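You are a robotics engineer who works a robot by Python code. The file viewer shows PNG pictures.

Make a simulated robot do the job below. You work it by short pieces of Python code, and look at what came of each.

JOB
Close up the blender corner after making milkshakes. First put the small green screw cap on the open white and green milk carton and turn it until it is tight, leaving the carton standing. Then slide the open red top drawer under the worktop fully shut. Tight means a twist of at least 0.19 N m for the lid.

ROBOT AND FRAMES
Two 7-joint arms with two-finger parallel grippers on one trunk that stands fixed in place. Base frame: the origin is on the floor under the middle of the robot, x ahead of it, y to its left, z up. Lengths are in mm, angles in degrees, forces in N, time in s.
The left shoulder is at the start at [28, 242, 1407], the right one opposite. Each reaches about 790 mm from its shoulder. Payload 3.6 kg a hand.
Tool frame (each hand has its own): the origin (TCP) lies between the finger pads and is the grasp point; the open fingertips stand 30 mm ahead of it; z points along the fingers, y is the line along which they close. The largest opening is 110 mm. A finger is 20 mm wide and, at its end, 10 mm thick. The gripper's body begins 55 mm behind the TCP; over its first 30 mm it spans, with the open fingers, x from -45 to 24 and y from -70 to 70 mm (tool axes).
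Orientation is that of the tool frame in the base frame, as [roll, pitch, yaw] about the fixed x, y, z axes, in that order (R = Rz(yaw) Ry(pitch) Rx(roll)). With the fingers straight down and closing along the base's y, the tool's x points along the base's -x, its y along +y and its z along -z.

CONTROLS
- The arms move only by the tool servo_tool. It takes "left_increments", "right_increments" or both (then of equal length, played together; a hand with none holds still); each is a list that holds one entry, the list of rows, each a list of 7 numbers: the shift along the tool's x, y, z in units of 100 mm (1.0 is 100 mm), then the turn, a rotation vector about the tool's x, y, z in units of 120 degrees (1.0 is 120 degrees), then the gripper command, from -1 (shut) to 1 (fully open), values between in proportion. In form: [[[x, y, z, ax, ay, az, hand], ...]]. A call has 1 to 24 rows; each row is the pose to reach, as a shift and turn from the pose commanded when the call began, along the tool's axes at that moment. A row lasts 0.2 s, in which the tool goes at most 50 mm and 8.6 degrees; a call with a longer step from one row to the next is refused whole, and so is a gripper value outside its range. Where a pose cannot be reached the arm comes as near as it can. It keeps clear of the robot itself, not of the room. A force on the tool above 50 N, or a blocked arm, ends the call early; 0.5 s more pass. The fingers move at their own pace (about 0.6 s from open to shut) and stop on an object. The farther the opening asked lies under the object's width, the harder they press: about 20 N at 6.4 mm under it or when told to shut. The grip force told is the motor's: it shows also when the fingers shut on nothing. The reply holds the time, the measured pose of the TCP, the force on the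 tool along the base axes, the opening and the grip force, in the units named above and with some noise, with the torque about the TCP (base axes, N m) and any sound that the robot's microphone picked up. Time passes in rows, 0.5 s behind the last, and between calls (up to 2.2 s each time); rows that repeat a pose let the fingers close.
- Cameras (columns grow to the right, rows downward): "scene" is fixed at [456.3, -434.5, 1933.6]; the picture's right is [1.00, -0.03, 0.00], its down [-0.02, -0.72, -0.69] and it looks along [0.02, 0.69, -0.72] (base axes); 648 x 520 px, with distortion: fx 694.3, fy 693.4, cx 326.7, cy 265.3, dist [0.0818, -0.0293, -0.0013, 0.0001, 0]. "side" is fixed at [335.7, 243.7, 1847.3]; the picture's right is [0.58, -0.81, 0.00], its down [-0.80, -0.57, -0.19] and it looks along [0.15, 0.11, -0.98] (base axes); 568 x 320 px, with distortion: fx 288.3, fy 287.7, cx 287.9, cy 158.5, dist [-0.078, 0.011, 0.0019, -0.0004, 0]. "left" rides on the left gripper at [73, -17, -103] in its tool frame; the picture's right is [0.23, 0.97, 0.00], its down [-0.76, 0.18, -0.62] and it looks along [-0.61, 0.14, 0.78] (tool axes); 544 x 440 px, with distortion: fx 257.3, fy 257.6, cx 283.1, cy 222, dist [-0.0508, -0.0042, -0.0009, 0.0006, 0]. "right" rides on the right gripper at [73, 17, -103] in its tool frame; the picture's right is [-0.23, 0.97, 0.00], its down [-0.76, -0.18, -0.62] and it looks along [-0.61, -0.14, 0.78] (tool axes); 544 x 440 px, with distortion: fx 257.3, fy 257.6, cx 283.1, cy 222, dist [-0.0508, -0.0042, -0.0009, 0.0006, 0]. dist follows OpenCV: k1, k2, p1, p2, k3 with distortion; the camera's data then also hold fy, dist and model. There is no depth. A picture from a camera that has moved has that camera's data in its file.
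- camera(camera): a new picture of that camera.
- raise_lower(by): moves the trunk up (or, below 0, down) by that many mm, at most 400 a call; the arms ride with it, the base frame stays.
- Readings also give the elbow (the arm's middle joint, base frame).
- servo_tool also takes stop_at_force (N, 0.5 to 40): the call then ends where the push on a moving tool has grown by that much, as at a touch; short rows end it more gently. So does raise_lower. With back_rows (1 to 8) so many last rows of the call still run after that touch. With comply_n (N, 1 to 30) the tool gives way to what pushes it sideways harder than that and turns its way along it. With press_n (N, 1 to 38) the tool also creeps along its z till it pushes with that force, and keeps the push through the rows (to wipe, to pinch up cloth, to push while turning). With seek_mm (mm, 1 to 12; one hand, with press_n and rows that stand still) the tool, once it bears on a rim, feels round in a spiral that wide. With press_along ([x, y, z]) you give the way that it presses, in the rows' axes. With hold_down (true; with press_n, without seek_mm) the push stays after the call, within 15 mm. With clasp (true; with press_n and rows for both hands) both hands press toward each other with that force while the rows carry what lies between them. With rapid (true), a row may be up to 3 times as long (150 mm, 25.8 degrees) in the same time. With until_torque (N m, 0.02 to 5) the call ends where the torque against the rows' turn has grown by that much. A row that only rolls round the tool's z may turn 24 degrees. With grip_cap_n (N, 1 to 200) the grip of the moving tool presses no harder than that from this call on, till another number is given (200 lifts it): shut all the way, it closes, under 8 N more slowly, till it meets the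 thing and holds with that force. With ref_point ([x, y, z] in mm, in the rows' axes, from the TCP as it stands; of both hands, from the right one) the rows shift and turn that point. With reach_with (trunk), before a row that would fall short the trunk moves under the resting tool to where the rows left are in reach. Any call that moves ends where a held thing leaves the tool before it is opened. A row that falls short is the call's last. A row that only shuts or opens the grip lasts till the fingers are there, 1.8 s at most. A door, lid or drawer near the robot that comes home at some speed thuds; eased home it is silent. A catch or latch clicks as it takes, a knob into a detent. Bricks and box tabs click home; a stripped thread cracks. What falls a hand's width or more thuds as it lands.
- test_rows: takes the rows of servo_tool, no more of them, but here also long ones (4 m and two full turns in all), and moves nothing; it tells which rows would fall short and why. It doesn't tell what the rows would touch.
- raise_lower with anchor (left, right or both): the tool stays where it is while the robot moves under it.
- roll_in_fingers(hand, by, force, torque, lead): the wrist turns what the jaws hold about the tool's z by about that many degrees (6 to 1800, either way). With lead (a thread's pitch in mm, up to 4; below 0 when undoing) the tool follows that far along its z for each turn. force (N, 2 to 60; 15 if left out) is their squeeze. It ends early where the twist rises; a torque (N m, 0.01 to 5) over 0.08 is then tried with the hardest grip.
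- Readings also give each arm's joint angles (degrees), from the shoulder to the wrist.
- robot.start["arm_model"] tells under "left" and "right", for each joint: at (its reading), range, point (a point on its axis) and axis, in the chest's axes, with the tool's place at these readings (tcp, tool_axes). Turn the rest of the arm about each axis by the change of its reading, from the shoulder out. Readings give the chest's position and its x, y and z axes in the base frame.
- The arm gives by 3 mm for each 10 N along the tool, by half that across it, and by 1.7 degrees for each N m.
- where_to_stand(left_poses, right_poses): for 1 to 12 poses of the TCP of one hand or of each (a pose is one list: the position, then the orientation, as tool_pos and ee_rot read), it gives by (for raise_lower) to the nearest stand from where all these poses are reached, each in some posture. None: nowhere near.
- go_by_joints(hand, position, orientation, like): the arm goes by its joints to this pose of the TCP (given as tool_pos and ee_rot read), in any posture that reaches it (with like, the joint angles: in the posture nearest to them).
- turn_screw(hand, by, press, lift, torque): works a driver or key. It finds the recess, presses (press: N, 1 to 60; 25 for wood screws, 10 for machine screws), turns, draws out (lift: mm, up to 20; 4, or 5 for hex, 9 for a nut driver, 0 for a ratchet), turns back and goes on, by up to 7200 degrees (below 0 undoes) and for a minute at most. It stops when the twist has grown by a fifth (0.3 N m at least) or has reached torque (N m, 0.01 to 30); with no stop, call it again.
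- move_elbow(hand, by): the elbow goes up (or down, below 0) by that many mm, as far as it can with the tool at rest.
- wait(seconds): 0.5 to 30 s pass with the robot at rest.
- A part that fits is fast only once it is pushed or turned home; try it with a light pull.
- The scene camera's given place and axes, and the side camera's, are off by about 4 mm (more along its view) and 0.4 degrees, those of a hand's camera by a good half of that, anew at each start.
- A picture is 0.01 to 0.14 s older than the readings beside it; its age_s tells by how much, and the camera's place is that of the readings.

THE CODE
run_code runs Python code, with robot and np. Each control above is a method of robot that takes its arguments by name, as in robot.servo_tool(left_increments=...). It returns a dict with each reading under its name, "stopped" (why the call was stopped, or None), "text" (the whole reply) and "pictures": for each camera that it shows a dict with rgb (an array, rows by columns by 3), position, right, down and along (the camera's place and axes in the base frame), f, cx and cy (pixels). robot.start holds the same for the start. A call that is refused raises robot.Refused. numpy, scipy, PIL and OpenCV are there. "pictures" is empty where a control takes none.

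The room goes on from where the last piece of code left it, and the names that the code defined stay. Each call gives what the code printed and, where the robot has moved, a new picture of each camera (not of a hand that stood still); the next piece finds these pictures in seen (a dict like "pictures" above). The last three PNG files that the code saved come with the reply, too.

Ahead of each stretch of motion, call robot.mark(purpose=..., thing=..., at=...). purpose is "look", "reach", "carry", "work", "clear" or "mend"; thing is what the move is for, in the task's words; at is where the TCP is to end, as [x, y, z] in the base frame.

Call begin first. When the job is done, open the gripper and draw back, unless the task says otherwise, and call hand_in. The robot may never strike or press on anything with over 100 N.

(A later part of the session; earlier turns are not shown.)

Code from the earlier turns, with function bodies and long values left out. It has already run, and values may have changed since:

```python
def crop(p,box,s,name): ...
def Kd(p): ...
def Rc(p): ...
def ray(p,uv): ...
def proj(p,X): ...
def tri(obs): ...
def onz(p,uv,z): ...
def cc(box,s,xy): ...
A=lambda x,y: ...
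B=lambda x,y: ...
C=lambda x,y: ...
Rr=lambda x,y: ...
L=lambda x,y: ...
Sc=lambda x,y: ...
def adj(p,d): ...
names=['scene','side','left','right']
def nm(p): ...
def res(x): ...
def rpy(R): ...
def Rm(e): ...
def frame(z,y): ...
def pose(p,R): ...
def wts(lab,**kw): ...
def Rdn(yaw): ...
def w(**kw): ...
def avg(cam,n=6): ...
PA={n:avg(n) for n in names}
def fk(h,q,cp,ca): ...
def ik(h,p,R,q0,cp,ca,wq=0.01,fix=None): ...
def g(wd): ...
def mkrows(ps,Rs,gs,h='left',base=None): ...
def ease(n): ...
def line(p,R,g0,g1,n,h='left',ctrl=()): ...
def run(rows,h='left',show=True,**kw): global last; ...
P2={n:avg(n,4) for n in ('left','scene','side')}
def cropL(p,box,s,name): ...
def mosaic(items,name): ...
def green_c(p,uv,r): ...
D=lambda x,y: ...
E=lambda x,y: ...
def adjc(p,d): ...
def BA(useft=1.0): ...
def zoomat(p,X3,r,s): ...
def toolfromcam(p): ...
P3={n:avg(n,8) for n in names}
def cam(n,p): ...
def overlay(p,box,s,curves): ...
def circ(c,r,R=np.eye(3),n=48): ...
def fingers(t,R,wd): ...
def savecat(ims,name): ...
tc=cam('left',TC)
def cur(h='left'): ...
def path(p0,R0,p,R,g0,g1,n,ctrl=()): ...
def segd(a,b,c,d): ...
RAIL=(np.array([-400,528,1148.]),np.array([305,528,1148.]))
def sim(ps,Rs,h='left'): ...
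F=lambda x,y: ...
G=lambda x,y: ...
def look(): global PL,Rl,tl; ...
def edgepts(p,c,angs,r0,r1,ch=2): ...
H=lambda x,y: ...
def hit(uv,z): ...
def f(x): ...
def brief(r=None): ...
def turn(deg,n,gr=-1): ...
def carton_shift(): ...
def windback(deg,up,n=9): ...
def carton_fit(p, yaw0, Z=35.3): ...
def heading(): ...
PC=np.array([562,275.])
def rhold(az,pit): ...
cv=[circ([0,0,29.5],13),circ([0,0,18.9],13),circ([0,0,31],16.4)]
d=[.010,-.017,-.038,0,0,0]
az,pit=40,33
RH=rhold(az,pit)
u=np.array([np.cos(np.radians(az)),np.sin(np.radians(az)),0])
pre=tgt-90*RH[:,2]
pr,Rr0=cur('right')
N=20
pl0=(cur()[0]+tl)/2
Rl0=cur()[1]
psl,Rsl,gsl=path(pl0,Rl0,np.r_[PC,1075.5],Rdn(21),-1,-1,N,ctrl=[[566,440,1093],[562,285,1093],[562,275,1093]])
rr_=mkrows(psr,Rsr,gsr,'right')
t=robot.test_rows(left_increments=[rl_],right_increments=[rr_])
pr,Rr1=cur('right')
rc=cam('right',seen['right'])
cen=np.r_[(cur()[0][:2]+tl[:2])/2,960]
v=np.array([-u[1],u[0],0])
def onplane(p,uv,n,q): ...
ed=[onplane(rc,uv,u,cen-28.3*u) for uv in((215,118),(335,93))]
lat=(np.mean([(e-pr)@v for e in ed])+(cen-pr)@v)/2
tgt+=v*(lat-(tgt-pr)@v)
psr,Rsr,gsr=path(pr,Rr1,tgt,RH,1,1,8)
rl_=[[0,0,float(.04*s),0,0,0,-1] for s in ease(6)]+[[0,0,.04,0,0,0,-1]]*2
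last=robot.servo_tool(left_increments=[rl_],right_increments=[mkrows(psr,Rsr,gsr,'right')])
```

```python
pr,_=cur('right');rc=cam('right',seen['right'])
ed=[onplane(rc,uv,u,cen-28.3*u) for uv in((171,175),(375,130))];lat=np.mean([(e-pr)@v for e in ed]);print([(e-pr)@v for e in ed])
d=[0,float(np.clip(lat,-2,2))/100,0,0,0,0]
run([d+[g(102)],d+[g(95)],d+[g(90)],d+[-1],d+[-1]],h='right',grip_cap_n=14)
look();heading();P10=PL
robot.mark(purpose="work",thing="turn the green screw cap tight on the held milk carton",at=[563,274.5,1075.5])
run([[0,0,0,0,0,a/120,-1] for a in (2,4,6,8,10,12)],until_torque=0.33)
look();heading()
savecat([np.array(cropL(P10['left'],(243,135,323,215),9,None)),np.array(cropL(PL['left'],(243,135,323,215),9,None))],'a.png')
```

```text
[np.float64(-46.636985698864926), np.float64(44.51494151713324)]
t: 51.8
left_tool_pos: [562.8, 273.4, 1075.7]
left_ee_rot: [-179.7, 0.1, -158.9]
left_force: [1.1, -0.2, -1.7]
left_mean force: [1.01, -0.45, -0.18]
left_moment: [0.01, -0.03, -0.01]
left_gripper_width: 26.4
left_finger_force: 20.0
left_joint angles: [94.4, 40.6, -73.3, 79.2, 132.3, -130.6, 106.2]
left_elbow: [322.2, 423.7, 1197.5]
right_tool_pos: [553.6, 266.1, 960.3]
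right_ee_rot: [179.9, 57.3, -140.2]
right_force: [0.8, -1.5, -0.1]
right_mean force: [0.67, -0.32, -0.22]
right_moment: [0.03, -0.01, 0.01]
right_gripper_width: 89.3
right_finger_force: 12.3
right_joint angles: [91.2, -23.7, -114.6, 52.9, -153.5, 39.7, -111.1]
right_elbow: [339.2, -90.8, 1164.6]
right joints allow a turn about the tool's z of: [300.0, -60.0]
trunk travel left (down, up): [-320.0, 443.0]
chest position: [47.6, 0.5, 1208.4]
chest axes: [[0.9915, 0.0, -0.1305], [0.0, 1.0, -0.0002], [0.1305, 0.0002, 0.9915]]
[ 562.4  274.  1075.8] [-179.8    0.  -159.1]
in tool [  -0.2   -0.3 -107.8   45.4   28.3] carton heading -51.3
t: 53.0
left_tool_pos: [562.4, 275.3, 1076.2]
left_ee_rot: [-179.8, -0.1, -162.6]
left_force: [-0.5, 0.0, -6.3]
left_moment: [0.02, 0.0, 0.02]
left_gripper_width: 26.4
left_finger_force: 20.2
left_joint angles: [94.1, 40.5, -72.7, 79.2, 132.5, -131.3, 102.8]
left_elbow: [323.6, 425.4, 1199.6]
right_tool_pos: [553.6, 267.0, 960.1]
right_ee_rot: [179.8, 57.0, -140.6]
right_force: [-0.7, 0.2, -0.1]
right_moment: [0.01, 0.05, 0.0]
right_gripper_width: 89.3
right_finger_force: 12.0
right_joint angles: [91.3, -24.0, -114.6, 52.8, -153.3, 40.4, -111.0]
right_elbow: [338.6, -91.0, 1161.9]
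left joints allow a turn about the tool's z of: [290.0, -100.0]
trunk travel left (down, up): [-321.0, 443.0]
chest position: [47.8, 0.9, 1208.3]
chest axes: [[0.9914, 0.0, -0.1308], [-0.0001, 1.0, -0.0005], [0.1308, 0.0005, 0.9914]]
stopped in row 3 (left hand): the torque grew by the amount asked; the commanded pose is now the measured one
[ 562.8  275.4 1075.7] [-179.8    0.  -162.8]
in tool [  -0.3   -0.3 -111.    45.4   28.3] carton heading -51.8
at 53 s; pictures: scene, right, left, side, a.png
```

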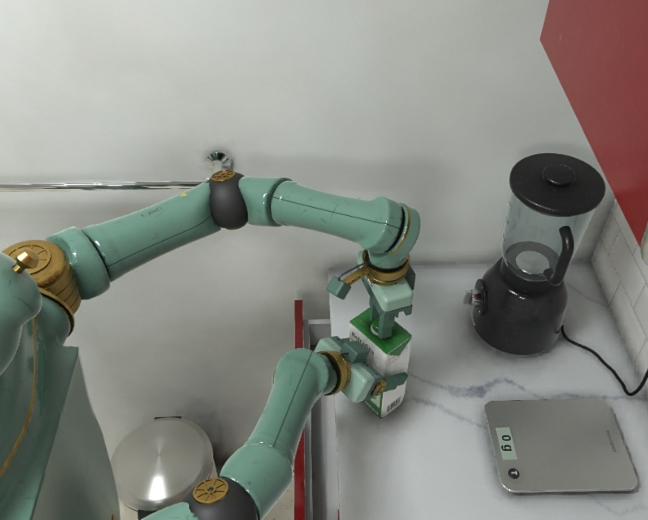

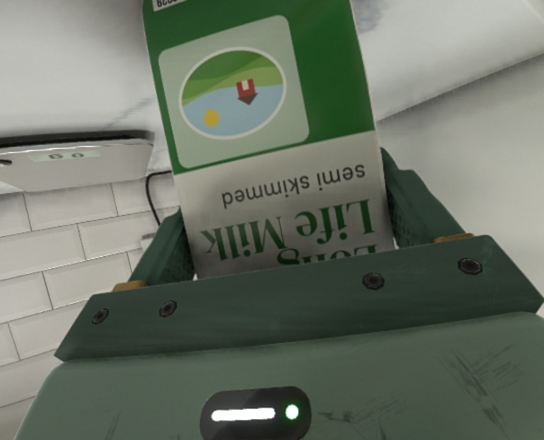

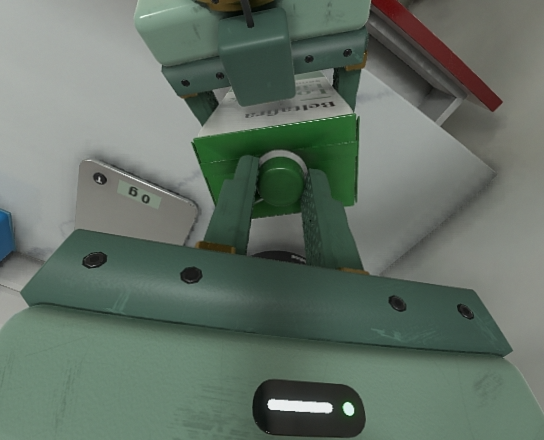

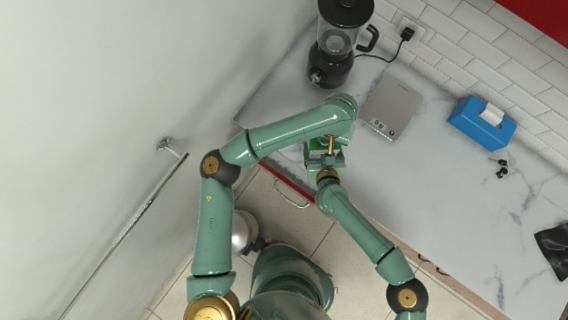

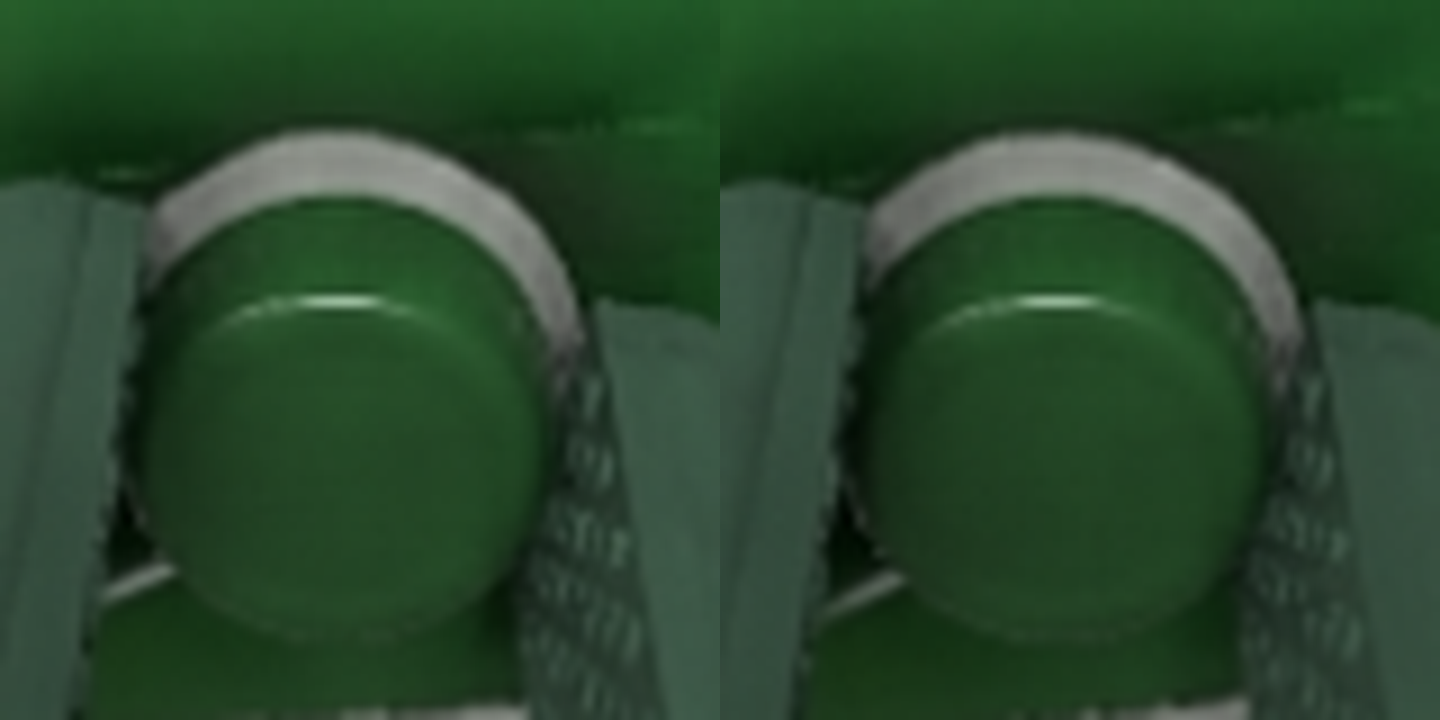

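```python
sd=cam('side',PA['side']);l0=cam('left',PA['left']);r0=cam('right',PA['right']);r2=cam('right',P2['right'])
print('bar',[onz(sd,B(*q)[1],734) for q in((272,640),(335,695),(408,738))],[onz(l0,L(*q)[1],734) for q in((622,82),(770,102),(903,149))],[onz(r0,Rr(*q)[1],734) for q in((443,131),(575,90),(702,77))])
print('feet',tri([(r2,(370,68)),(l0,L(587,159)[1]),(r0,Rr(415,220)[1])]),tri([(r2,(479,44)),(l0,L(925,236)[1]),(r0,Rr(722,150)[1])]))
crop(P3['right'],(40,70,320,230),5,'a.png');crop(PA['right'],(90,60,310,180),6,'b.png')
pr,Rr1=cur('right')
for az2,pit2 in((15,60),(25,60),(10,65)):
    RD=rhold(az2,pit2);pD=np.array([330,265,752.])
    back=pr-95*RH[:,2]
    p1,R1_,g1=path(pr,Rr1,back,RH,1,1,5)
    p2,R2_,g2=path(back,RH,pD,RD,1,-1,18,ctrl=[[400,200,1010],[325,240,920]])
    print(az2,pit2,robot.test_rows(right_increments=[mkrows(p1+p2,R1_+R2_,g1+g2,'right')])['text'])
    sim(p1[-1:]+p2[1::2]+[pD+[120,0,0]],R1_[-1:]+R2_[1::2]+[RD],'right')
```

```text
bar [array([378.1, 338.9, 734. ]), array([372.3, 274.7, 734. ]), array([378.4, 210.3, 734. ])] [array([376.8, 211.3, 734. ]), array([371.6, 278.1, 734. ]), array([377.9, 339.9, 734. ])] [array([375.3, 213. , 734. ]), array([371.3, 279.3, 734. ]), array([377.9, 342.4, 734. ])]
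feet (array([411.4, 195.4, 737.4]), [[-0.7, -0.0], [-0.1, 0.1], [0.5, -0.1]]) (array([411.7, 354.7, 734.3]), [[-0.7, 0.8], [-0.1, -0.4], [0.5, -0.3]])
15 60 right hand would fall short: row 15, 16, 17, 18, 19, 20, 21, 22, 23 (row 15: joint 2, 5 at its end (1 is at the shoulder); short by 13.0 mm and 1.0 degrees; no clear posture reaches the last pose from here; it does with the tool turned by [25.0, 7.0, 15.0] degrees about the base axes; with reach_with the robot looks for a place from which the rows are in reach)
[ 493.  216. 1012.] [ 103.  -11. -112.   87. -164.   58. -102.] 0.0 elbow [ 368. -155. 1225.] wrist [ 370.  113. 1115.] rail 421
[ 476.  213. 1011.] [ 104.  -12. -112.   90. -163.   62. -101.] 0.0 elbow [ 366. -151. 1231.] wrist [ 354.  116. 1119.] rail 416
[ 450.  212. 1004.] [ 105.  -14. -112.   93. -162.   68. -100.] 0.0 elbow [ 362. -141. 1236.] wrist [ 328.  122. 1119.] rail 408
[419. 214. 989.] [ 105.  -17. -113.   94. -160.   74.  -98.] 0.0 elbow [ 356. -123. 1234.] wrist [ 300.  134. 1113.] rail 396
[389. 221. 962.] [ 103.  -22. -114.   93. -158.   79.  -96.] 0.0 elbow [ 346.  -99. 1221.] wrist [ 272.  151. 1095.] rail 380
[362. 230. 924.] [  91.  -23. -111.   89. -164.   87. -103.] 8.6 elbow [ 341.  -94. 1165.] wrist [ 257.  166. 1069.] rail 371
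[344. 242. 876.] [  83.  -23. -112.   85. -164.   85. -104.] 29.0 elbow [ 333.  -94. 1128.] wrist [ 257.  170. 1036.] rail 376
[333. 252. 827.] [  75.  -23. -113.   78. -164.   82. -105.] 45.7 elbow [ 319.  -95. 1091.] wrist [262. 173. 996.] rail 387
[330. 260. 782.] [  68.  -23. -114.   71. -164.   77. -105.] 58.4 elbow [ 303.  -95. 1061.] wrist [266. 173. 958.] rail 402
[330. 265. 752.] [  64.  -23. -114.   66. -164.   74. -106.] 66.7 elbow [ 291.  -95. 1043.] wrist [270. 172. 933.] rail 416
[450. 265. 752.] [  62.  -23. -104.   50. -164.   64. -119.] 64.8 elbow [ 288.  -93. 1040.] wrist [353. 167. 932.] rail 423
25 60 right hand would fall short: row 16, 17, 18, 19, 20, 21, 22, 23 (row 16: joint 2, 5 at its end (1 is at the shoulder); short by 16.0 mm and 1.0 degrees; no clear posture reaches the last pose from here; it does with the tool turned by [24.0, 11.0, 15.0] degrees about the base axes; with reach_with the robot looks for a place from which the rows are in reach)
[ 493.  216. 1012.] [ 103.  -11. -112.   87. -164.   58. -102.] 0.0 elbow [ 368. -155. 1225.] wrist [ 370.  113. 1115.] rail 421
[ 476.  213. 1011.] [ 104.  -12. -112.   90. -163.   61. -101.] 0.0 elbow [ 367. -152. 1231.] wrist [ 355.  115. 1119.] rail 417
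[ 450.  212. 1004.] [ 105.  -13. -113.   93. -161.   66. -100.] 0.0 elbow [ 363. -144. 1236.] wrist [ 331.  119. 1119.] rail 411
[419. 214. 989.] [ 105.  -16. -113.   95. -160.   71.  -99.] 0.0 elbow [ 358. -128. 1234.] wrist [ 303.  129. 1113.] rail 401
[389. 221. 962.] [ 103.  -21. -114.   94. -158.   75.  -98.] 0.0 elbow [ 349. -106. 1222.] wrist [ 277.  144. 1095.] rail 388
[362. 230. 924.] [  92.  -23. -112.   90. -164.   83. -104.] 0.0 elbow [ 341.  -94. 1168.] wrist [ 256.  163. 1066.] rail 374
[344. 242. 876.] [  83.  -23. -113.   85. -164.   82. -108.] 17.7 elbow [ 332.  -94. 1126.] wrist [ 256.  169. 1033.] rail 377
[333. 252. 827.] [  75.  -23. -114.   78. -164.   78. -110.] 32.9 elbow [ 318.  -95. 1088.] wrist [261. 172. 992.] rail 388
[330. 260. 782.] [  68.  -23. -114.   70. -164.   73. -112.] 44.6 elbow [ 301.  -95. 1058.] wrist [266. 174. 955.] rail 404
[330. 265. 752.] [  63.  -23. -114.   65. -164.   70. -114.] 52.4 elbow [ 288.  -95. 1039.] wrist [270. 172. 929.] rail 418
[450. 265. 752.] [  60.  -23. -101.   48. -164.   60. -129.] 52.6 elbow [ 283.  -93. 1034.] wrist [357. 166. 928.] rail 427
10 65 right hand would fall short: row 15, 16, 17, 18, 19, 20, 21, 22, 23 (row 15: joint 2, 5 at its end (1 is at the shoulder); short by 10.0 mm and 1.0 degrees; no clear posture reaches the last pose from here; it does with the tool turned by [27.0, 5.0, 13.0] degrees about the base axes; with reach_with the robot looks for a place from which the rows are in reach)
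[ 493.  216. 1012.] [ 103.  -11. -112.   87. -164.   58. -102.] 0.0 elbow [ 368. -155. 1225.] wrist [ 370.  113. 1115.] rail 421
[ 476.  213. 1011.] [ 104.  -12. -112.   90. -162.   62. -101.] 0.0 elbow [ 366. -150. 1231.] wrist [ 354.  116. 1119.] rail 415
[ 450.  212. 1004.] [ 106.  -14. -112.   93. -160.   68. -100.] 0.0 elbow [ 362. -140. 1236.] wrist [ 329.  124. 1121.] rail 406
[419. 214. 989.] [ 105.  -18. -112.   94. -158.   74.  -98.] 0.0 elbow [ 355. -121. 1235.] wrist [ 301.  137. 1116.] rail 392
[389. 221. 962.] [ 103.  -22. -113.   91. -155.   79.  -96.] 0.0 elbow [ 345.  -97. 1221.] wrist [ 275.  156. 1100.] rail 375
[362. 230. 924.] [  88.  -23. -109.   87. -164.   90. -106.] 6.9 elbow [ 339.  -94. 1154.] wrist [ 259.  173. 1074.] rail 363
[344. 242. 876.] [  81.  -23. -109.   83. -164.   89. -106.] 27.1 elbow [ 329.  -94. 1117.] wrist [ 260.  177. 1040.] rail 368
[333. 252. 827.] [  73.  -23. -110.   76. -164.   85. -106.] 43.9 elbow [ 314.  -94. 1081.] wrist [265. 179. 999.] rail 379
[330. 260. 782.] [  66.  -23. -111.   70. -164.   81. -107.] 57.2 elbow [ 298.  -94. 1053.] wrist [269. 179. 962.] rail 395
[330. 265. 752.] [  62.  -23. -111.   65. -164.   78. -107.] 66.2 elbow [ 286.  -94. 1036.] wrist [272. 178. 937.] rail 409
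[450. 265. 752.] [  61.  -23. -100.   49. -164.   69. -120.] 71.8 elbow [ 285.  -93. 1037.] wrist [358. 170. 939.] rail 418
at 53 s; pictures: scene, side, a.png, b.png
```

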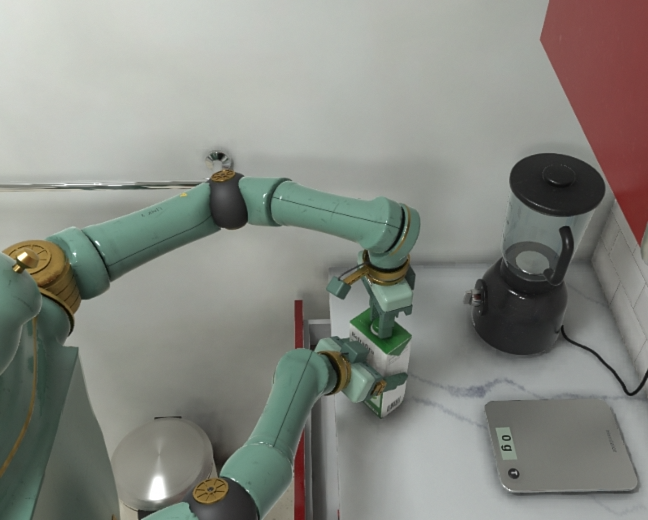

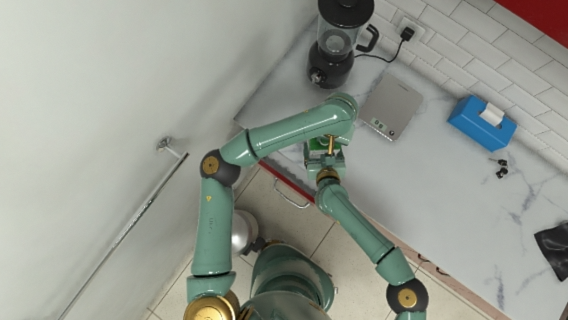

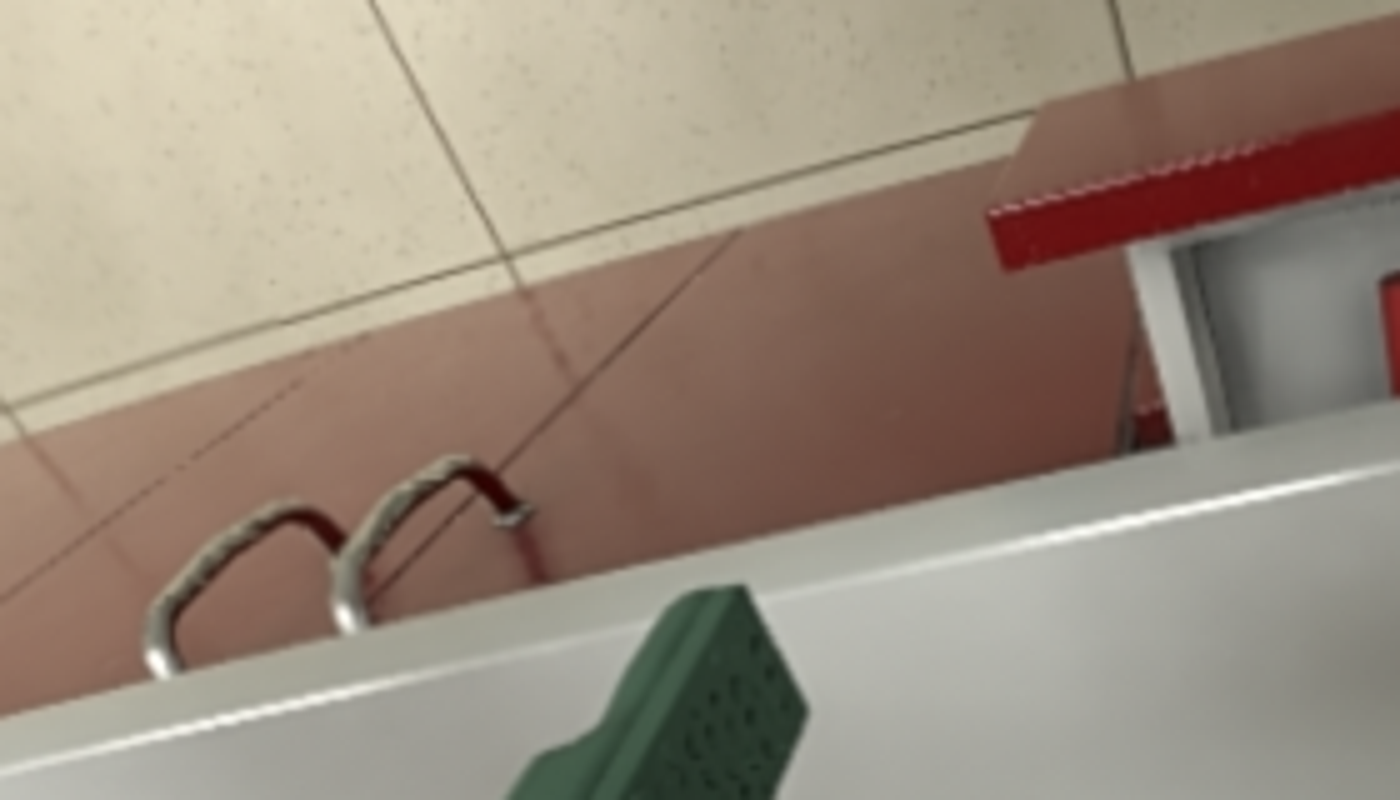

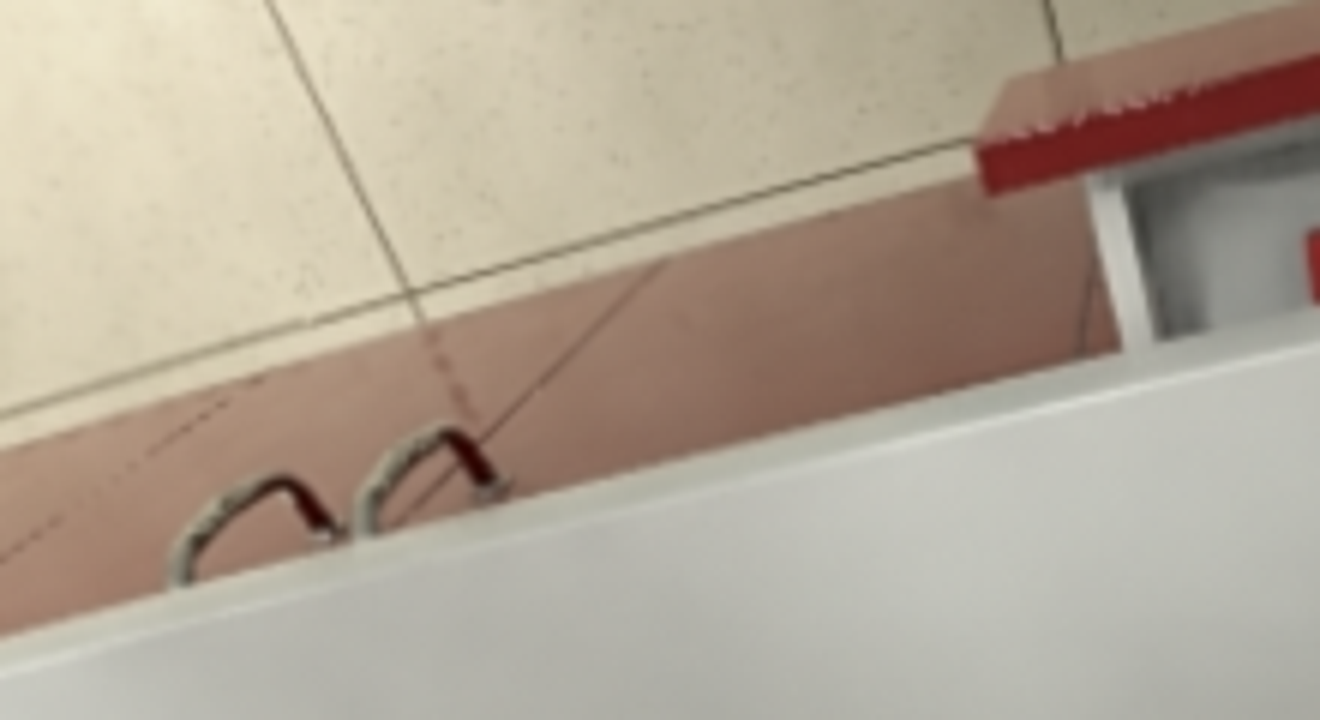

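```python
print('door plane',tri([(cam('right',P3['right']),cc((40,70),5,(515,517))),(r0,cc((90,60),6,(492,489)))]))
pr,Rr1=cur('right');zr=RH[:,2]
pa=[pr]*3+[pr-d*zr for d in(12,34,60,84)]
p2,R2_,g2=path(pa[-1],Rr1,[410,75,1062],Rdn(0),1,1,17,ctrl=[pa[-1]-90*zr])
rr_=mkrows(pa+p2,[Rr1]*7+R2_,[1]*24,'right')
pl0=(cur()[0]+tl)/2;Rl0=cur()[1]
yawf=rpy(Rl0)[2]+180+16.3
pb=[pl0]*3+[pl0+[0,0,d] for d in(3,8,13,16)]
p3,R3_,g3=path(pb[-1],Rl0,[567.5,514.8,pl0[2]-1.8],Rdn(yawf),-1,-1,17,ctrl=[[564,350,pl0[2]+17],[567.5,504,pl0[2]+17],[567.5,514.8,pl0[2]+17]])
rl_=mkrows(pb+p3,[Rl0]*7+R3_,[-1]*24,base=(pl0,Rl0))
sim(p3[::4],R3_[::4])
t=robot.test_rows(left_increments=[rl_],right_increments=[rr_]);print(t['text'])
if 'every row is in reach' in t['text']:
    robot.mark(purpose="carry",thing="closed milk carton back to its place",at=[567.5,514.6,1075.5])
    last=robot.servo_tool(left_increments=[rl_],right_increments=[rr_]);print(last['text'])
    look();heading();carton_shift()
```

```text
door plane (array([ 529.9, -304. ,  621.7]), [[-0.2, -0.2], [0.1, 0.1]])
[ 563.  284. 1092.] [  96.   41.  -73.   78.  135. -133.  103.] 0.0 elbow [ 321.  426. 1208.] wrist [ 563.  284. 1282.] rail 120
[ 564.  363. 1093.] [  95.   47.  -71.   73.  133. -135.   96.] 0.0 elbow [ 300.  452. 1206.] wrist [ 565.  363. 1283.] rail 95
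[ 567.  465. 1091.] [  95.   50.  -67.   58.  128. -135.   83.] 0.0 elbow [ 287.  465. 1206.] wrist [ 567.  465. 1281.] rail 85
[ 567.  510. 1084.] [  95.   50.  -66.   48.  122. -133.   76.] 0.0 elbow [ 290.  463. 1207.] wrist [ 568.  510. 1274.] rail 88
[ 568.  515. 1074.] [  94.   50.  -66.   47.  121. -131.   76.] 0.0 elbow [ 289.  463. 1203.] wrist [ 568.  515. 1264.] rail 85
every row is in reach
t: 58.7
left_tool_pos: [566.4, 513.8, 1076.7]
left_ee_rot: [-179.8, 0.3, -146.1]
left_force: [2.3, 0.4, 1.5]
left_moment: [-0.02, -0.04, -0.04]
left_gripper_width: 26.4
left_finger_force: 20.2
left_joint angles: [93.6, 50.1, -65.0, 48.2, 121.1, -131.5, 77.3]
left_elbow: [284.4, 463.6, 1202.4]
right_tool_pos: [408.7, 75.7, 1061.3]
right_ee_rot: [179.7, 0.0, -179.9]
right_force: [-0.7, 0.0, 0.9]
right_moment: [0.02, -0.01, -0.01]
right_gripper_width: 110.0
right_finger_force: 0.1
right_joint angles: [115.2, -0.8, -100.9, 89.4, -100.5, 95.0, -121.9]
right_elbow: [362.7, -211.1, 1294.6]
left joints allow a turn about the tool's z of: [260.0, -100.0]
right joints allow a turn about the tool's z of: [320.0, -50.0]
trunk travel left (down, up): [-321.0, 443.0]
chest position: [47.4, 0.5, 1208.5]
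chest axes: [[0.9915, -0.0001, -0.1302], [0.0001, 1.0, -0.0002], [0.1302, 0.0001, 0.9915]]
[ 566.4  513.6 1077. ] [-179.9    0.2 -146.2]
in tool [-2.00e-01 -1.00e-01 -1.11e+02  4.57e+01  2.83e+01] carton heading -35.2
carton shift px [array([ 0.23, -0.43], dtype=float32), array([ 0.24, -0.26], dtype=float32)]
at 59 s; pictures: scene, right, left, side
```

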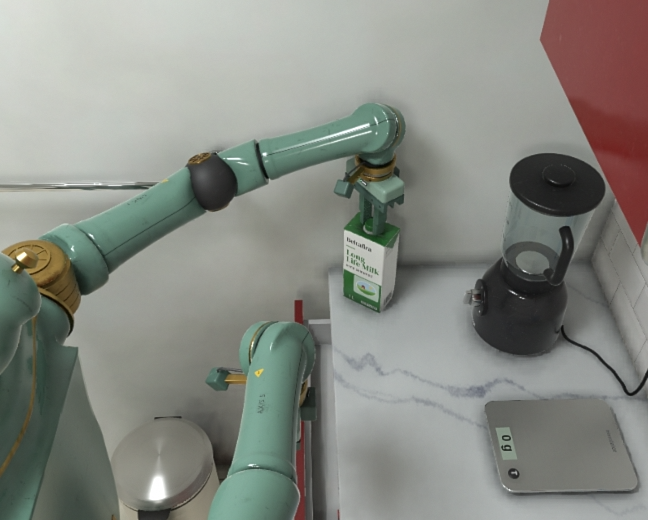

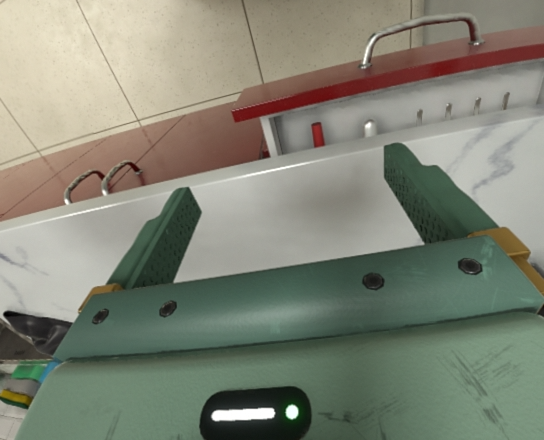

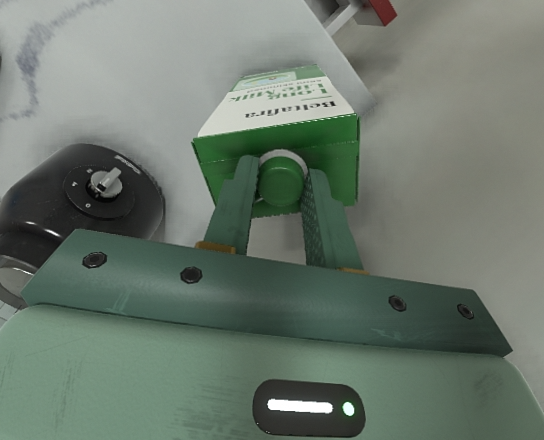

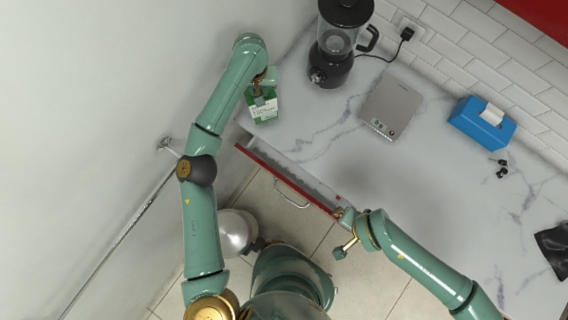

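```python
def rpush(z):
    z=np.array(z,float);z/=np.linalg.norm(z);x=np.array([-1.,0,0]);x-=z*(x@z);x/=np.linalg.norm(x);return np.array([x,np.cross(z,x),z]).T
def boxpts(xr,yr,zr): return np.array([[x,y,z] for x in np.linspace(*xr,3) for y in np.linspace(*yr,5) for z in np.linspace(*zr,9)])
GP=np.vstack([boxpts((-10,10),(-16,16),(-55,30)),boxpts((-24,24),(-58,58),(-125,-55)),boxpts((-50,-24),(-25,25),(-125,-78)),boxpts((60,105),(0,40),(-130,-95)),boxpts((-50,50),(-50,50),(-240,-140))])
def clr(p,R,lo,hi):
    W=p+GP@R.T;return np.linalg.norm(np.maximum(0,np.maximum(np.array(lo)-W,W-np.array(hi))),axis=1).min()
WT=([486,-900,810],[1100,600,851]);DF=([412,0,665],[530,550,808]);HB=([366,190,728],[412,360,742])
cp=np.array(last['chest position']);ca=np.array(last['chest axes']);pr,Rr1=cur('right')
def plan_push(z,yc):
    RD=rpush(z);con=np.array([372,yc,735.]);pc=con+15.5*RD[:,0]-12*RD[:,2];pD=pc-[20,0,0]
    return RD,pc,path(pr,Rr1,pD,RD,1,-1,15,ctrl=[[pD[0],pD[1]-70,930]])
for yc in(240,265):
  for z in((.33,.6,-.73),(.33,.5,-.8),(.28,.5,-.82),(.28,.4,-.87),(.33,.7,-.63),(.25,.6,-.76)):
    RD,pc,(ps,Rs,gs)=plan_push(z,yc);q=last['right_joint angles'];Q=[];E_=[]
    for p,R in zip(ps+[pc+[d,0,0] for d in(0,40,80,125)],Rs+[RD]*4):
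        q,e=ik('right',p,R,q,cp,ca);Q.append(q);E_.append(e)
    Q=np.array(Q);print(yc,z,'err',round(max(E_),1),'j2',Q[:,1].min().round(),'j4',Q[:,3].min().round(),'j5',Q[:,4].min().round(),'j6',Q[:,5].min().round(),'j7',Q[:,6].min().round(),'wt',clr(pc+[120,0,0],RD,*WT).round(),'df',min(clr(p,R,*DF) for p,R in zip(ps,Rs)).round(),'hb',min(clr(p,R,*HB) for p,R in zip(ps,Rs)).round())
```

```text
240 (0.33, 0.6, -0.73) err 19.1 j2 -23.0 j4 29.0 j5 -164.0 j6 20.0 j7 -119.0 wt 0.0 df 56.0 hb 13.0
240 (0.33, 0.5, -0.8) err 13.9 j2 -23.0 j4 33.0 j5 -164.0 j6 34.0 j7 -119.0 wt 0.0 df 56.0 hb 13.0
240 (0.28, 0.5, -0.82) err 16.2 j2 -23.0 j4 32.0 j5 -161.0 j6 35.0 j7 -121.0 wt 0.0 df 52.0 hb 14.0
240 (0.28, 0.4, -0.87) err 26.1 j2 -23.0 j4 35.0 j5 -155.0 j6 46.0 j7 -119.0 wt 0.0 df 52.0 hb 14.0
240 (0.33, 0.7, -0.63) err 34.2 j2 -23.0 j4 25.0 j5 -164.0 j6 15.0 j7 -142.0 wt 0.0 df 55.0 hb 13.0
240 (0.25, 0.6, -0.76) err 9.9 j2 -23.0 j4 28.0 j5 -164.0 j6 18.0 j7 -132.0 wt 0.0 df 48.0 hb 15.0
265 (0.33, 0.6, -0.73) err 24.2 j2 -23.0 j4 32.0 j5 -164.0 j6 26.0 j7 -119.0 wt 0.0 df 56.0 hb 13.0
265 (0.33, 0.5, -0.8) err 32.6 j2 -23.0 j4 35.0 j5 -164.0 j6 36.0 j7 -119.0 wt 0.0 df 56.0 hb 13.0
265 (0.28, 0.5, -0.82) err 34.7 j2 -23.0 j4 35.0 j5 -161.0 j6 38.0 j7 -119.0 wt 0.0 df 52.0 hb 14.0
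265 (0.28, 0.4, -0.87) err 44.9 j2 -23.0 j4 37.0 j5 -164.0 j6 46.0 j7 -119.0 wt 0.0 df 52.0 hb 14.0
265 (0.33, 0.7, -0.63) err 30.6 j2 -23.0 j4 28.0 j5 -164.0 j6 15.0 j7 -126.0 wt 0.0 df 55.0 hb 13.0
265 (0.25, 0.6, -0.76) err 27.6 j2 -23.0 j4 31.0 j5 -162.0 j6 28.0 j7 -126.0 wt 0.0 df 48.0 hb 15.0
at 59 s; pictures: none, as the robot has not moved
```

```python
def evalp(h,ps,Rs,q):
    Q=[];E_=[];RL=[];EY=[]
    for p,R in zip(ps,Rs):
        q,e=ik(h,np.array(p,float),R,q,cp,ca);Q.append(q);E_.append(e);P=fk(h,q,cp,ca)[2]
        RL.append(min(segd(P[1],P[3],*RAIL),segd(P[3],P[5],*RAIL)));EY.append(P[3])
    return np.array(Q),max(E_),min(RL),np.array(EY)
for yc in(80,140):
  for z in((.77,0,-.64),(.77,.25,-.58),(.72,.1,-.68)):
    RD=rpush(z);con=np.array([412,yc,770.]);pc=con+10*RD[:,0]-30*RD[:,2];pD=pc-[20,0,0]
    ps,Rs,gs=path(pr,Rr1,pD,RD,1,-1,12,ctrl=[[pD[0]-20,pD[1],900]])
    Q,e,_,_=evalp('right',ps+[pc+[d,0,0] for d in(0,60,120)],Rs+[RD]*3,last['right_joint angles'])
    print('R',yc,z,round(e,1),Q.min(0).round(),Q.max(0).round(),'wt',clr(pc+[120,0,0],RD,*WT).round())
pl0,Rl0=cur()
RD=rhold(0,35);con=np.array([412,275,762.]);pc=con+10*RD[:,0]-30*RD[:,2];pD=pc-[20,0,0]
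ps1,Rs1,_=path(pl0+[0,0,20],Rl0,[550,370,1085],rhold(15,75),0,0,8,ctrl=[[566,490,1125]])
Q,e,rl,EY=evalp('left',ps1,Rs1,last['left_joint angles']);print(Q[-1].round(),e,rl,EY[-1])
ps2,Rs2,_=path(ps1[-1],Rs1[-1],pD,RD,0,-1,16,ctrl=[[480,290,980],[330,275,900]])
for fx in(None,-50,-40,-30,-20):
    q=Q[-1]
    if fx is not None:
        for f_ in np.linspace(q[2],fx,5):q,e0=ik('left',ps1[-1],Rs1[-1],q,cp,ca,fix=f_)
    Q2,e,rl,EY=evalp('left',ps2+[pc+[d,0,0] for d in(0,60,120)],Rs2+[RD]*3,q)
    print('L',fx,q.round(),fk('left',q,cp,ca)[2][3].round(),round(e,1),'rail',round(rl),'maxy',EY[:,1].max().round(),Q2[-4].round(),Q2[-1].round(),EY[-4].round())
print('wt',min(clr(p,R,*WT) for p,R in zip(ps2,Rs2)),clr(pc+[120,0,0],RD,*WT),'df',min(clr(p,R,*DF) for p,R in zip(ps2,Rs2)),'hb',min(clr(p,R,*HB) for p,R in zip(ps2,Rs2)))
```

```text
R 80 (0.77, 0, -0.64) 46.3 [  85.  -23. -144.   69. -164.   74. -118.] [ 114.   -1. -102.  107. -103.   94.  -63.] wt 3.0
R 80 (0.77, 0.25, -0.58) 78.9 [  90.  -23. -147.   73. -164.   59. -117.] [ 114.    1. -101.  113. -103.   92.  -33.] wt 3.0
R 80 (0.72, 0.1, -0.68) 36.3 [  89.  -23. -147.   74. -164.   64. -117.] [ 114.   -1. -102.  109. -103.   92.  -49.] wt 0.0
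R 140 (0.77, 0, -0.64) 63.5 [  78.  -23. -134.   58. -164.   72. -118.] [ 114.   -2. -102.   98. -103.   97.  -73.] wt 3.0
R 140 (0.77, 0.25, -0.58) 79.0 [  85.  -23. -143.   63. -164.   56. -117.] [ 114.   -1. -101.  104. -103.   92.  -43.] wt 3.0
R 140 (0.72, 0.1, -0.68) 46.0 [  79.  -23. -136.   58. -164.   67. -118.] [ 114.   -2. -102.  100. -103.   93.  -63.] wt 0.0
[  87.   57.  -64.   93.  115. -120.   88.] 0.0004758995665927261 53.63321147356837 [ 258.70842173  488.59398637 1184.36578084]
L None [  87.   57.  -64.   93.  115. -120.   88.] [ 259.  489. 1184.] 0.0 rail 6 maxy 530.0 [ 29.  61. -88. 119. -16. -73. 128.] [ 45.  52. -86. 100.  -4. -57. 116.] [ 132.  502. 1044.]
L -50 [  78.   53.  -50.   93.  115. -131.   92.] [ 265.  479. 1156.] 0.0 rail 38 maxy 525.0 [ 13.  60. -68. 119. -19. -67. 118.] [ 32.  50. -69. 100.  -4. -54. 103.] [  94.  498. 1027.]
L -40 [  72.   50.  -40.   93.  116. -140.   96.] [ 272.  468. 1133.] 0.0 rail 62 maxy 511.0 [ -3.  54. -48. 119. -20. -59. 104.] [ 21.  46. -52. 100.  -3. -50.  89.] [  48.  482. 1006.]
L -30 [  67.   45.  -30.   93.  118. -152.  102.] [ 279.  451. 1110.] 0.0 rail 91 maxy 454.0 [-20.  38. -23. 119. -17. -45.  76.] [  9.  35. -31. 100.   1. -46.  66.] [-23. 427. 970.]
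L -20 [  64.   41.  -24.   93.  123. -164.  109.] [ 285.  437. 1095.] 0.0 rail 112 maxy 436.0 [-24.  26. -12. 119.  -9. -39.  53.] [  4.  26. -19. 100.   5. -44.  48.] [-56. 375. 951.]
wt 74.59308297095755 13.017218204234762 df 19.999999999999943 hb 3.616959114220208
at 59 s; pictures: none, as the robot has not moved
```

```python
RD=rhold(0,37);con=np.array([372,275,742.]);pc=con+10*RD[:,0]-30*RD[:,2];pD=pc-[22,0,0]
via=np.array([575,268,950.]);Rv=rhold(5,78)
ps1,Rs1,_=path(pl0+[0,0,24],Rl0,via,Rv,0,0,14,ctrl=[[568,470,1125],[578,310,1100]])
Q,e,rl,EY=evalp('left',ps1,Rs1,last['left_joint angles']);print(Q[-1].round(),round(e,1),rl,EY[-1])
print('carton',[clr(p,R,[514,463,850],[622,564,1043]).round() for p,R in zip(ps1,Rs1)])
ps2,Rs2,_=path(via,Rv,pD,RD,0,-1,15,ctrl=[[450,270,945],[322,275,880]])
for fx in(-40,-30,-20,-10):
    q=Q[-1]
    for f_ in np.linspace(q[2],fx,5):q,e0=ik('left',via,Rv,q,cp,ca,fix=f_)
    Q2,e,rl,EY=evalp('left',ps2+[pc+[d,0,0] for d in(0,60,120)],Rs2+[RD]*3,q)
    print('L',fx,q.round(),fk('left',q,cp,ca)[2][3].round(),round(e,1),'rail',round(rl),'maxy',EY[:,1].max().round(),Q2[-4].round(),Q2[-1].round(),EY[-4].round())
print('wt',min(clr(p,R,*WT) for p,R in zip(ps2,Rs2)),clr(pc+[120,0,0],RD,*WT),'df',min(clr(p,R,*DF) for p,R in zip(ps2,Rs2)),'hb',min(clr(p,R,*HB) for p,R in zip(ps2,Rs2)))
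print('bin top',tri([(cam('scene',P3['scene']),(163,463)),(cam('side',PA['side']),(228,233))]))
```

```text
[  73.   42.  -66.   87.   97. -106.   79.] 0.0 78.10705053439875 [ 299.49635575  430.4630485  1114.27343861]
carton [np.float64(30.0), np.float64(32.0), np.float64(35.0), np.float64(35.0), np.float64(34.0), np.float64(38.0), np.float64(57.0), np.float64(82.0), np.float64(98.0), np.float64(102.0), np.float64(111.0), np.float64(122.0), np.float64(131.0), np.float64(136.0)]
L -40 [  58.   33.  -40.   87.   91. -126.   80.] [ 292.  396. 1052.] 0.0 rail 102 maxy 508.0 [-11.  54. -46. 119. -26. -58. 107.] [ 14.  46. -50. 103.  -6. -51.  91.] [  21.  480. 1008.]
L -30 [  54.   27.  -30.   87.   88. -134.   80.] [ 289.  372. 1028.] 0.0 rail 145 maxy 475.0 [-24.  42. -27. 119. -26. -46.  87.] [  5.  39. -35. 103.  -4. -47.  74.] [-36. 441. 987.]
L -20 [  50.   20.  -20.   87.   84. -143.   79.] [ 288.  342. 1008.] 0.0 rail 185 maxy 430.0 [-29.  30. -15. 119. -19. -37.  65.] [ -1.  31. -23. 103.   0. -44.  58.] [-75. 392. 970.]
L -10 [  48.   12.  -10.   87.   78. -150.   76.] [287. 304. 993.] 0.0 rail 216 maxy 389.0 [-31.  22.  -9. 119. -11. -33.  48.] [ -4.  24. -16. 103.   4. -43.  45.] [-93. 355. 961.]
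wt 50.03421700933872 50.798179652986036 df 41.410919744580546 hb 16.0
bin top (array([ 71.3, 424.8, 350.6]), [[-0.6, 0.1], [0.1, -0.3]])
at 59 s; pictures: none, as the robot has not moved
```

```python
pa=[pl0,pl0+[0,0,1],pl0+[0,0,9],pl0+[0,0,24]];ga=[g(38),g(44),g(44),g(44)]
ps1,Rs1,_=path(pa[-1],Rl0,via,Rv,0,0,14,ctrl=[[568,470,1125],[578,310,1100]])
g1=[g(44)]*6+[g(w_) for w_ in(36,28,20,12,0,0,0,0)]
rows=mkrows(pa+ps1,[Rl0]*4+Rs1,ga+g1)
t=robot.test_rows(left_increments=[rows]);print(t['text'])
assert 'every row is in reach' in t['text']
robot.mark(purpose="clear",thing="closed milk carton",at=[float(x) for x in via])
run(rows,show=False);brief()
robot.mark(purpose="reach",thing="handle of the open red top drawer",at=[float(x) for x in pD])
last=robot.move_elbow(hand='left',by=-100);brief()
carton_shift()
```

```text
every row is in reach
t: 64.0
left_tool_pos: [574.9, 268.6, 947.4]
left_ee_rot: [-179.8, 11.7, -174.8]
left_force: [0.0, 0.5, 0.3]
left_moment: [-0.03, 0.01, 0.03]
left_gripper_width: 0.0
left_finger_force: 15.3
left_joint angles: [73.6, 42.1, -66.6, 86.9, 97.2, -105.6, 78.7]
left_elbow: [298.9, 429.6, 1113.8]
left joints allow a turn about the tool's z of: [250.0, -90.0]
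t: 65.5
left_tool_pos: [574.4, 268.7, 947.5]
left_ee_rot: [-179.7, 11.7, -174.8]
left_force: [-0.1, 0.4, 0.1]
left_moment: [0.01, -0.01, -0.03]
left_gripper_width: 0.0
left_finger_force: 15.5
left_joint angles: [51.4, 23.1, -23.4, 87.0, 85.9, -139.6, 79.8]
left_elbow: [289.2, 355.4, 1015.4]
carton shift px [array([-0.21, -1.15], dtype=float32), array([ 0.24, -5.8 ], dtype=float32)]
at 66 s; pictures: scene, left, side
```

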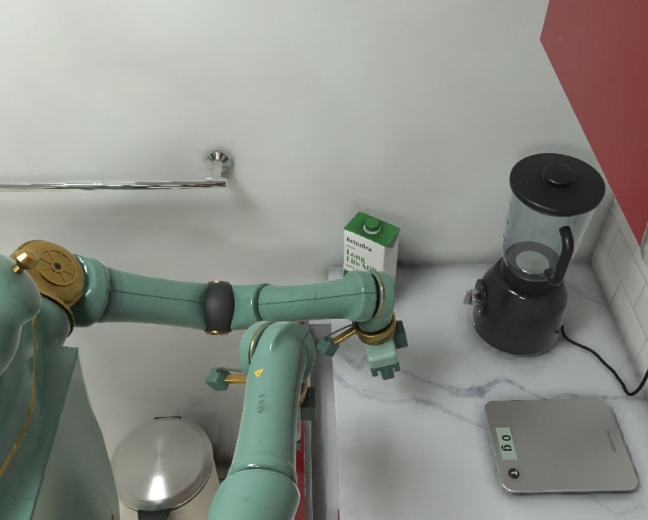

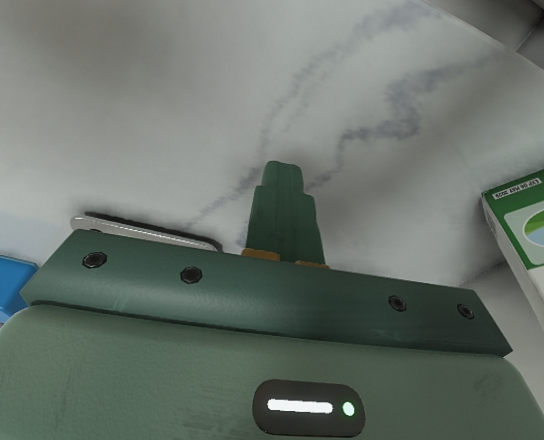

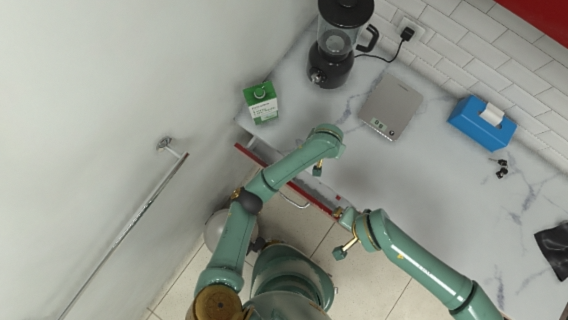

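```python
pl0,Rl0=cur()
ps2,Rs2,gs2=path(pl0,Rl0,pD,RD,-1,-1,15,ctrl=[[450,270,945],[322,275,880]])
Q2,e,rl,EY=evalp('left',ps2+[pc+[d,0,0] for d in(0,60,120)],Rs2+[RD]*3,last['left_joint angles']);print(e,rl,EY[:,1].max())
t=robot.test_rows(left_increments=[mkrows(ps2+[pc+[d,0,0] for d in(0,45,90,135)],Rs2+[RD]*4,gs2+[-1]*4)]);print(t['text'])
assert 'every row is in reach' in t['text']
run(mkrows(ps2,Rs2,gs2),show=False);brief()
PD={n:avg(n,4) for n in names}
tl,Rl=toolfromcam(PD['left']);print(tl,pD)
bar=np.array([[372+6*((y-275)/65)**2,y,734.5] for y in np.arange(210,341,3)])
savecat([overlay(cam('left',PD['left']),(130,60,430,280),4,[bar,fingers(tl,Rl,1)])],'a.png')
savecat([overlay(cam('right',PD['right']),(340,0,500,90),7,[bar,fingers(tl,Rl,1)])],'b.png')
```

```text
0.0014081199679514631 172.40493121158931 444.84577455834545
every row is in reach
t: 69.5
left_tool_pos: [319.2, 276.6, 752.9]
left_ee_rot: [179.7, 53.0, 179.9]
left_force: [0.0, 0.3, 0.3]
left_moment: [-0.02, 0.0, -0.01]
left_gripper_width: 0.0
left_finger_force: 15.7
left_joint angles: [-29.4, 31.4, -15.7, 119.2, -20.0, -38.1, 66.9]
left_elbow: [-75.0, 398.1, 970.9]
left joints allow a turn about the tool's z of: [340.0, -140.0]
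[319.41136945 275.96070814 752.23467599] [320.02278447 275.         752.06809559]
at 70 s; pictures: scene, left, side, a.png, b.png
```

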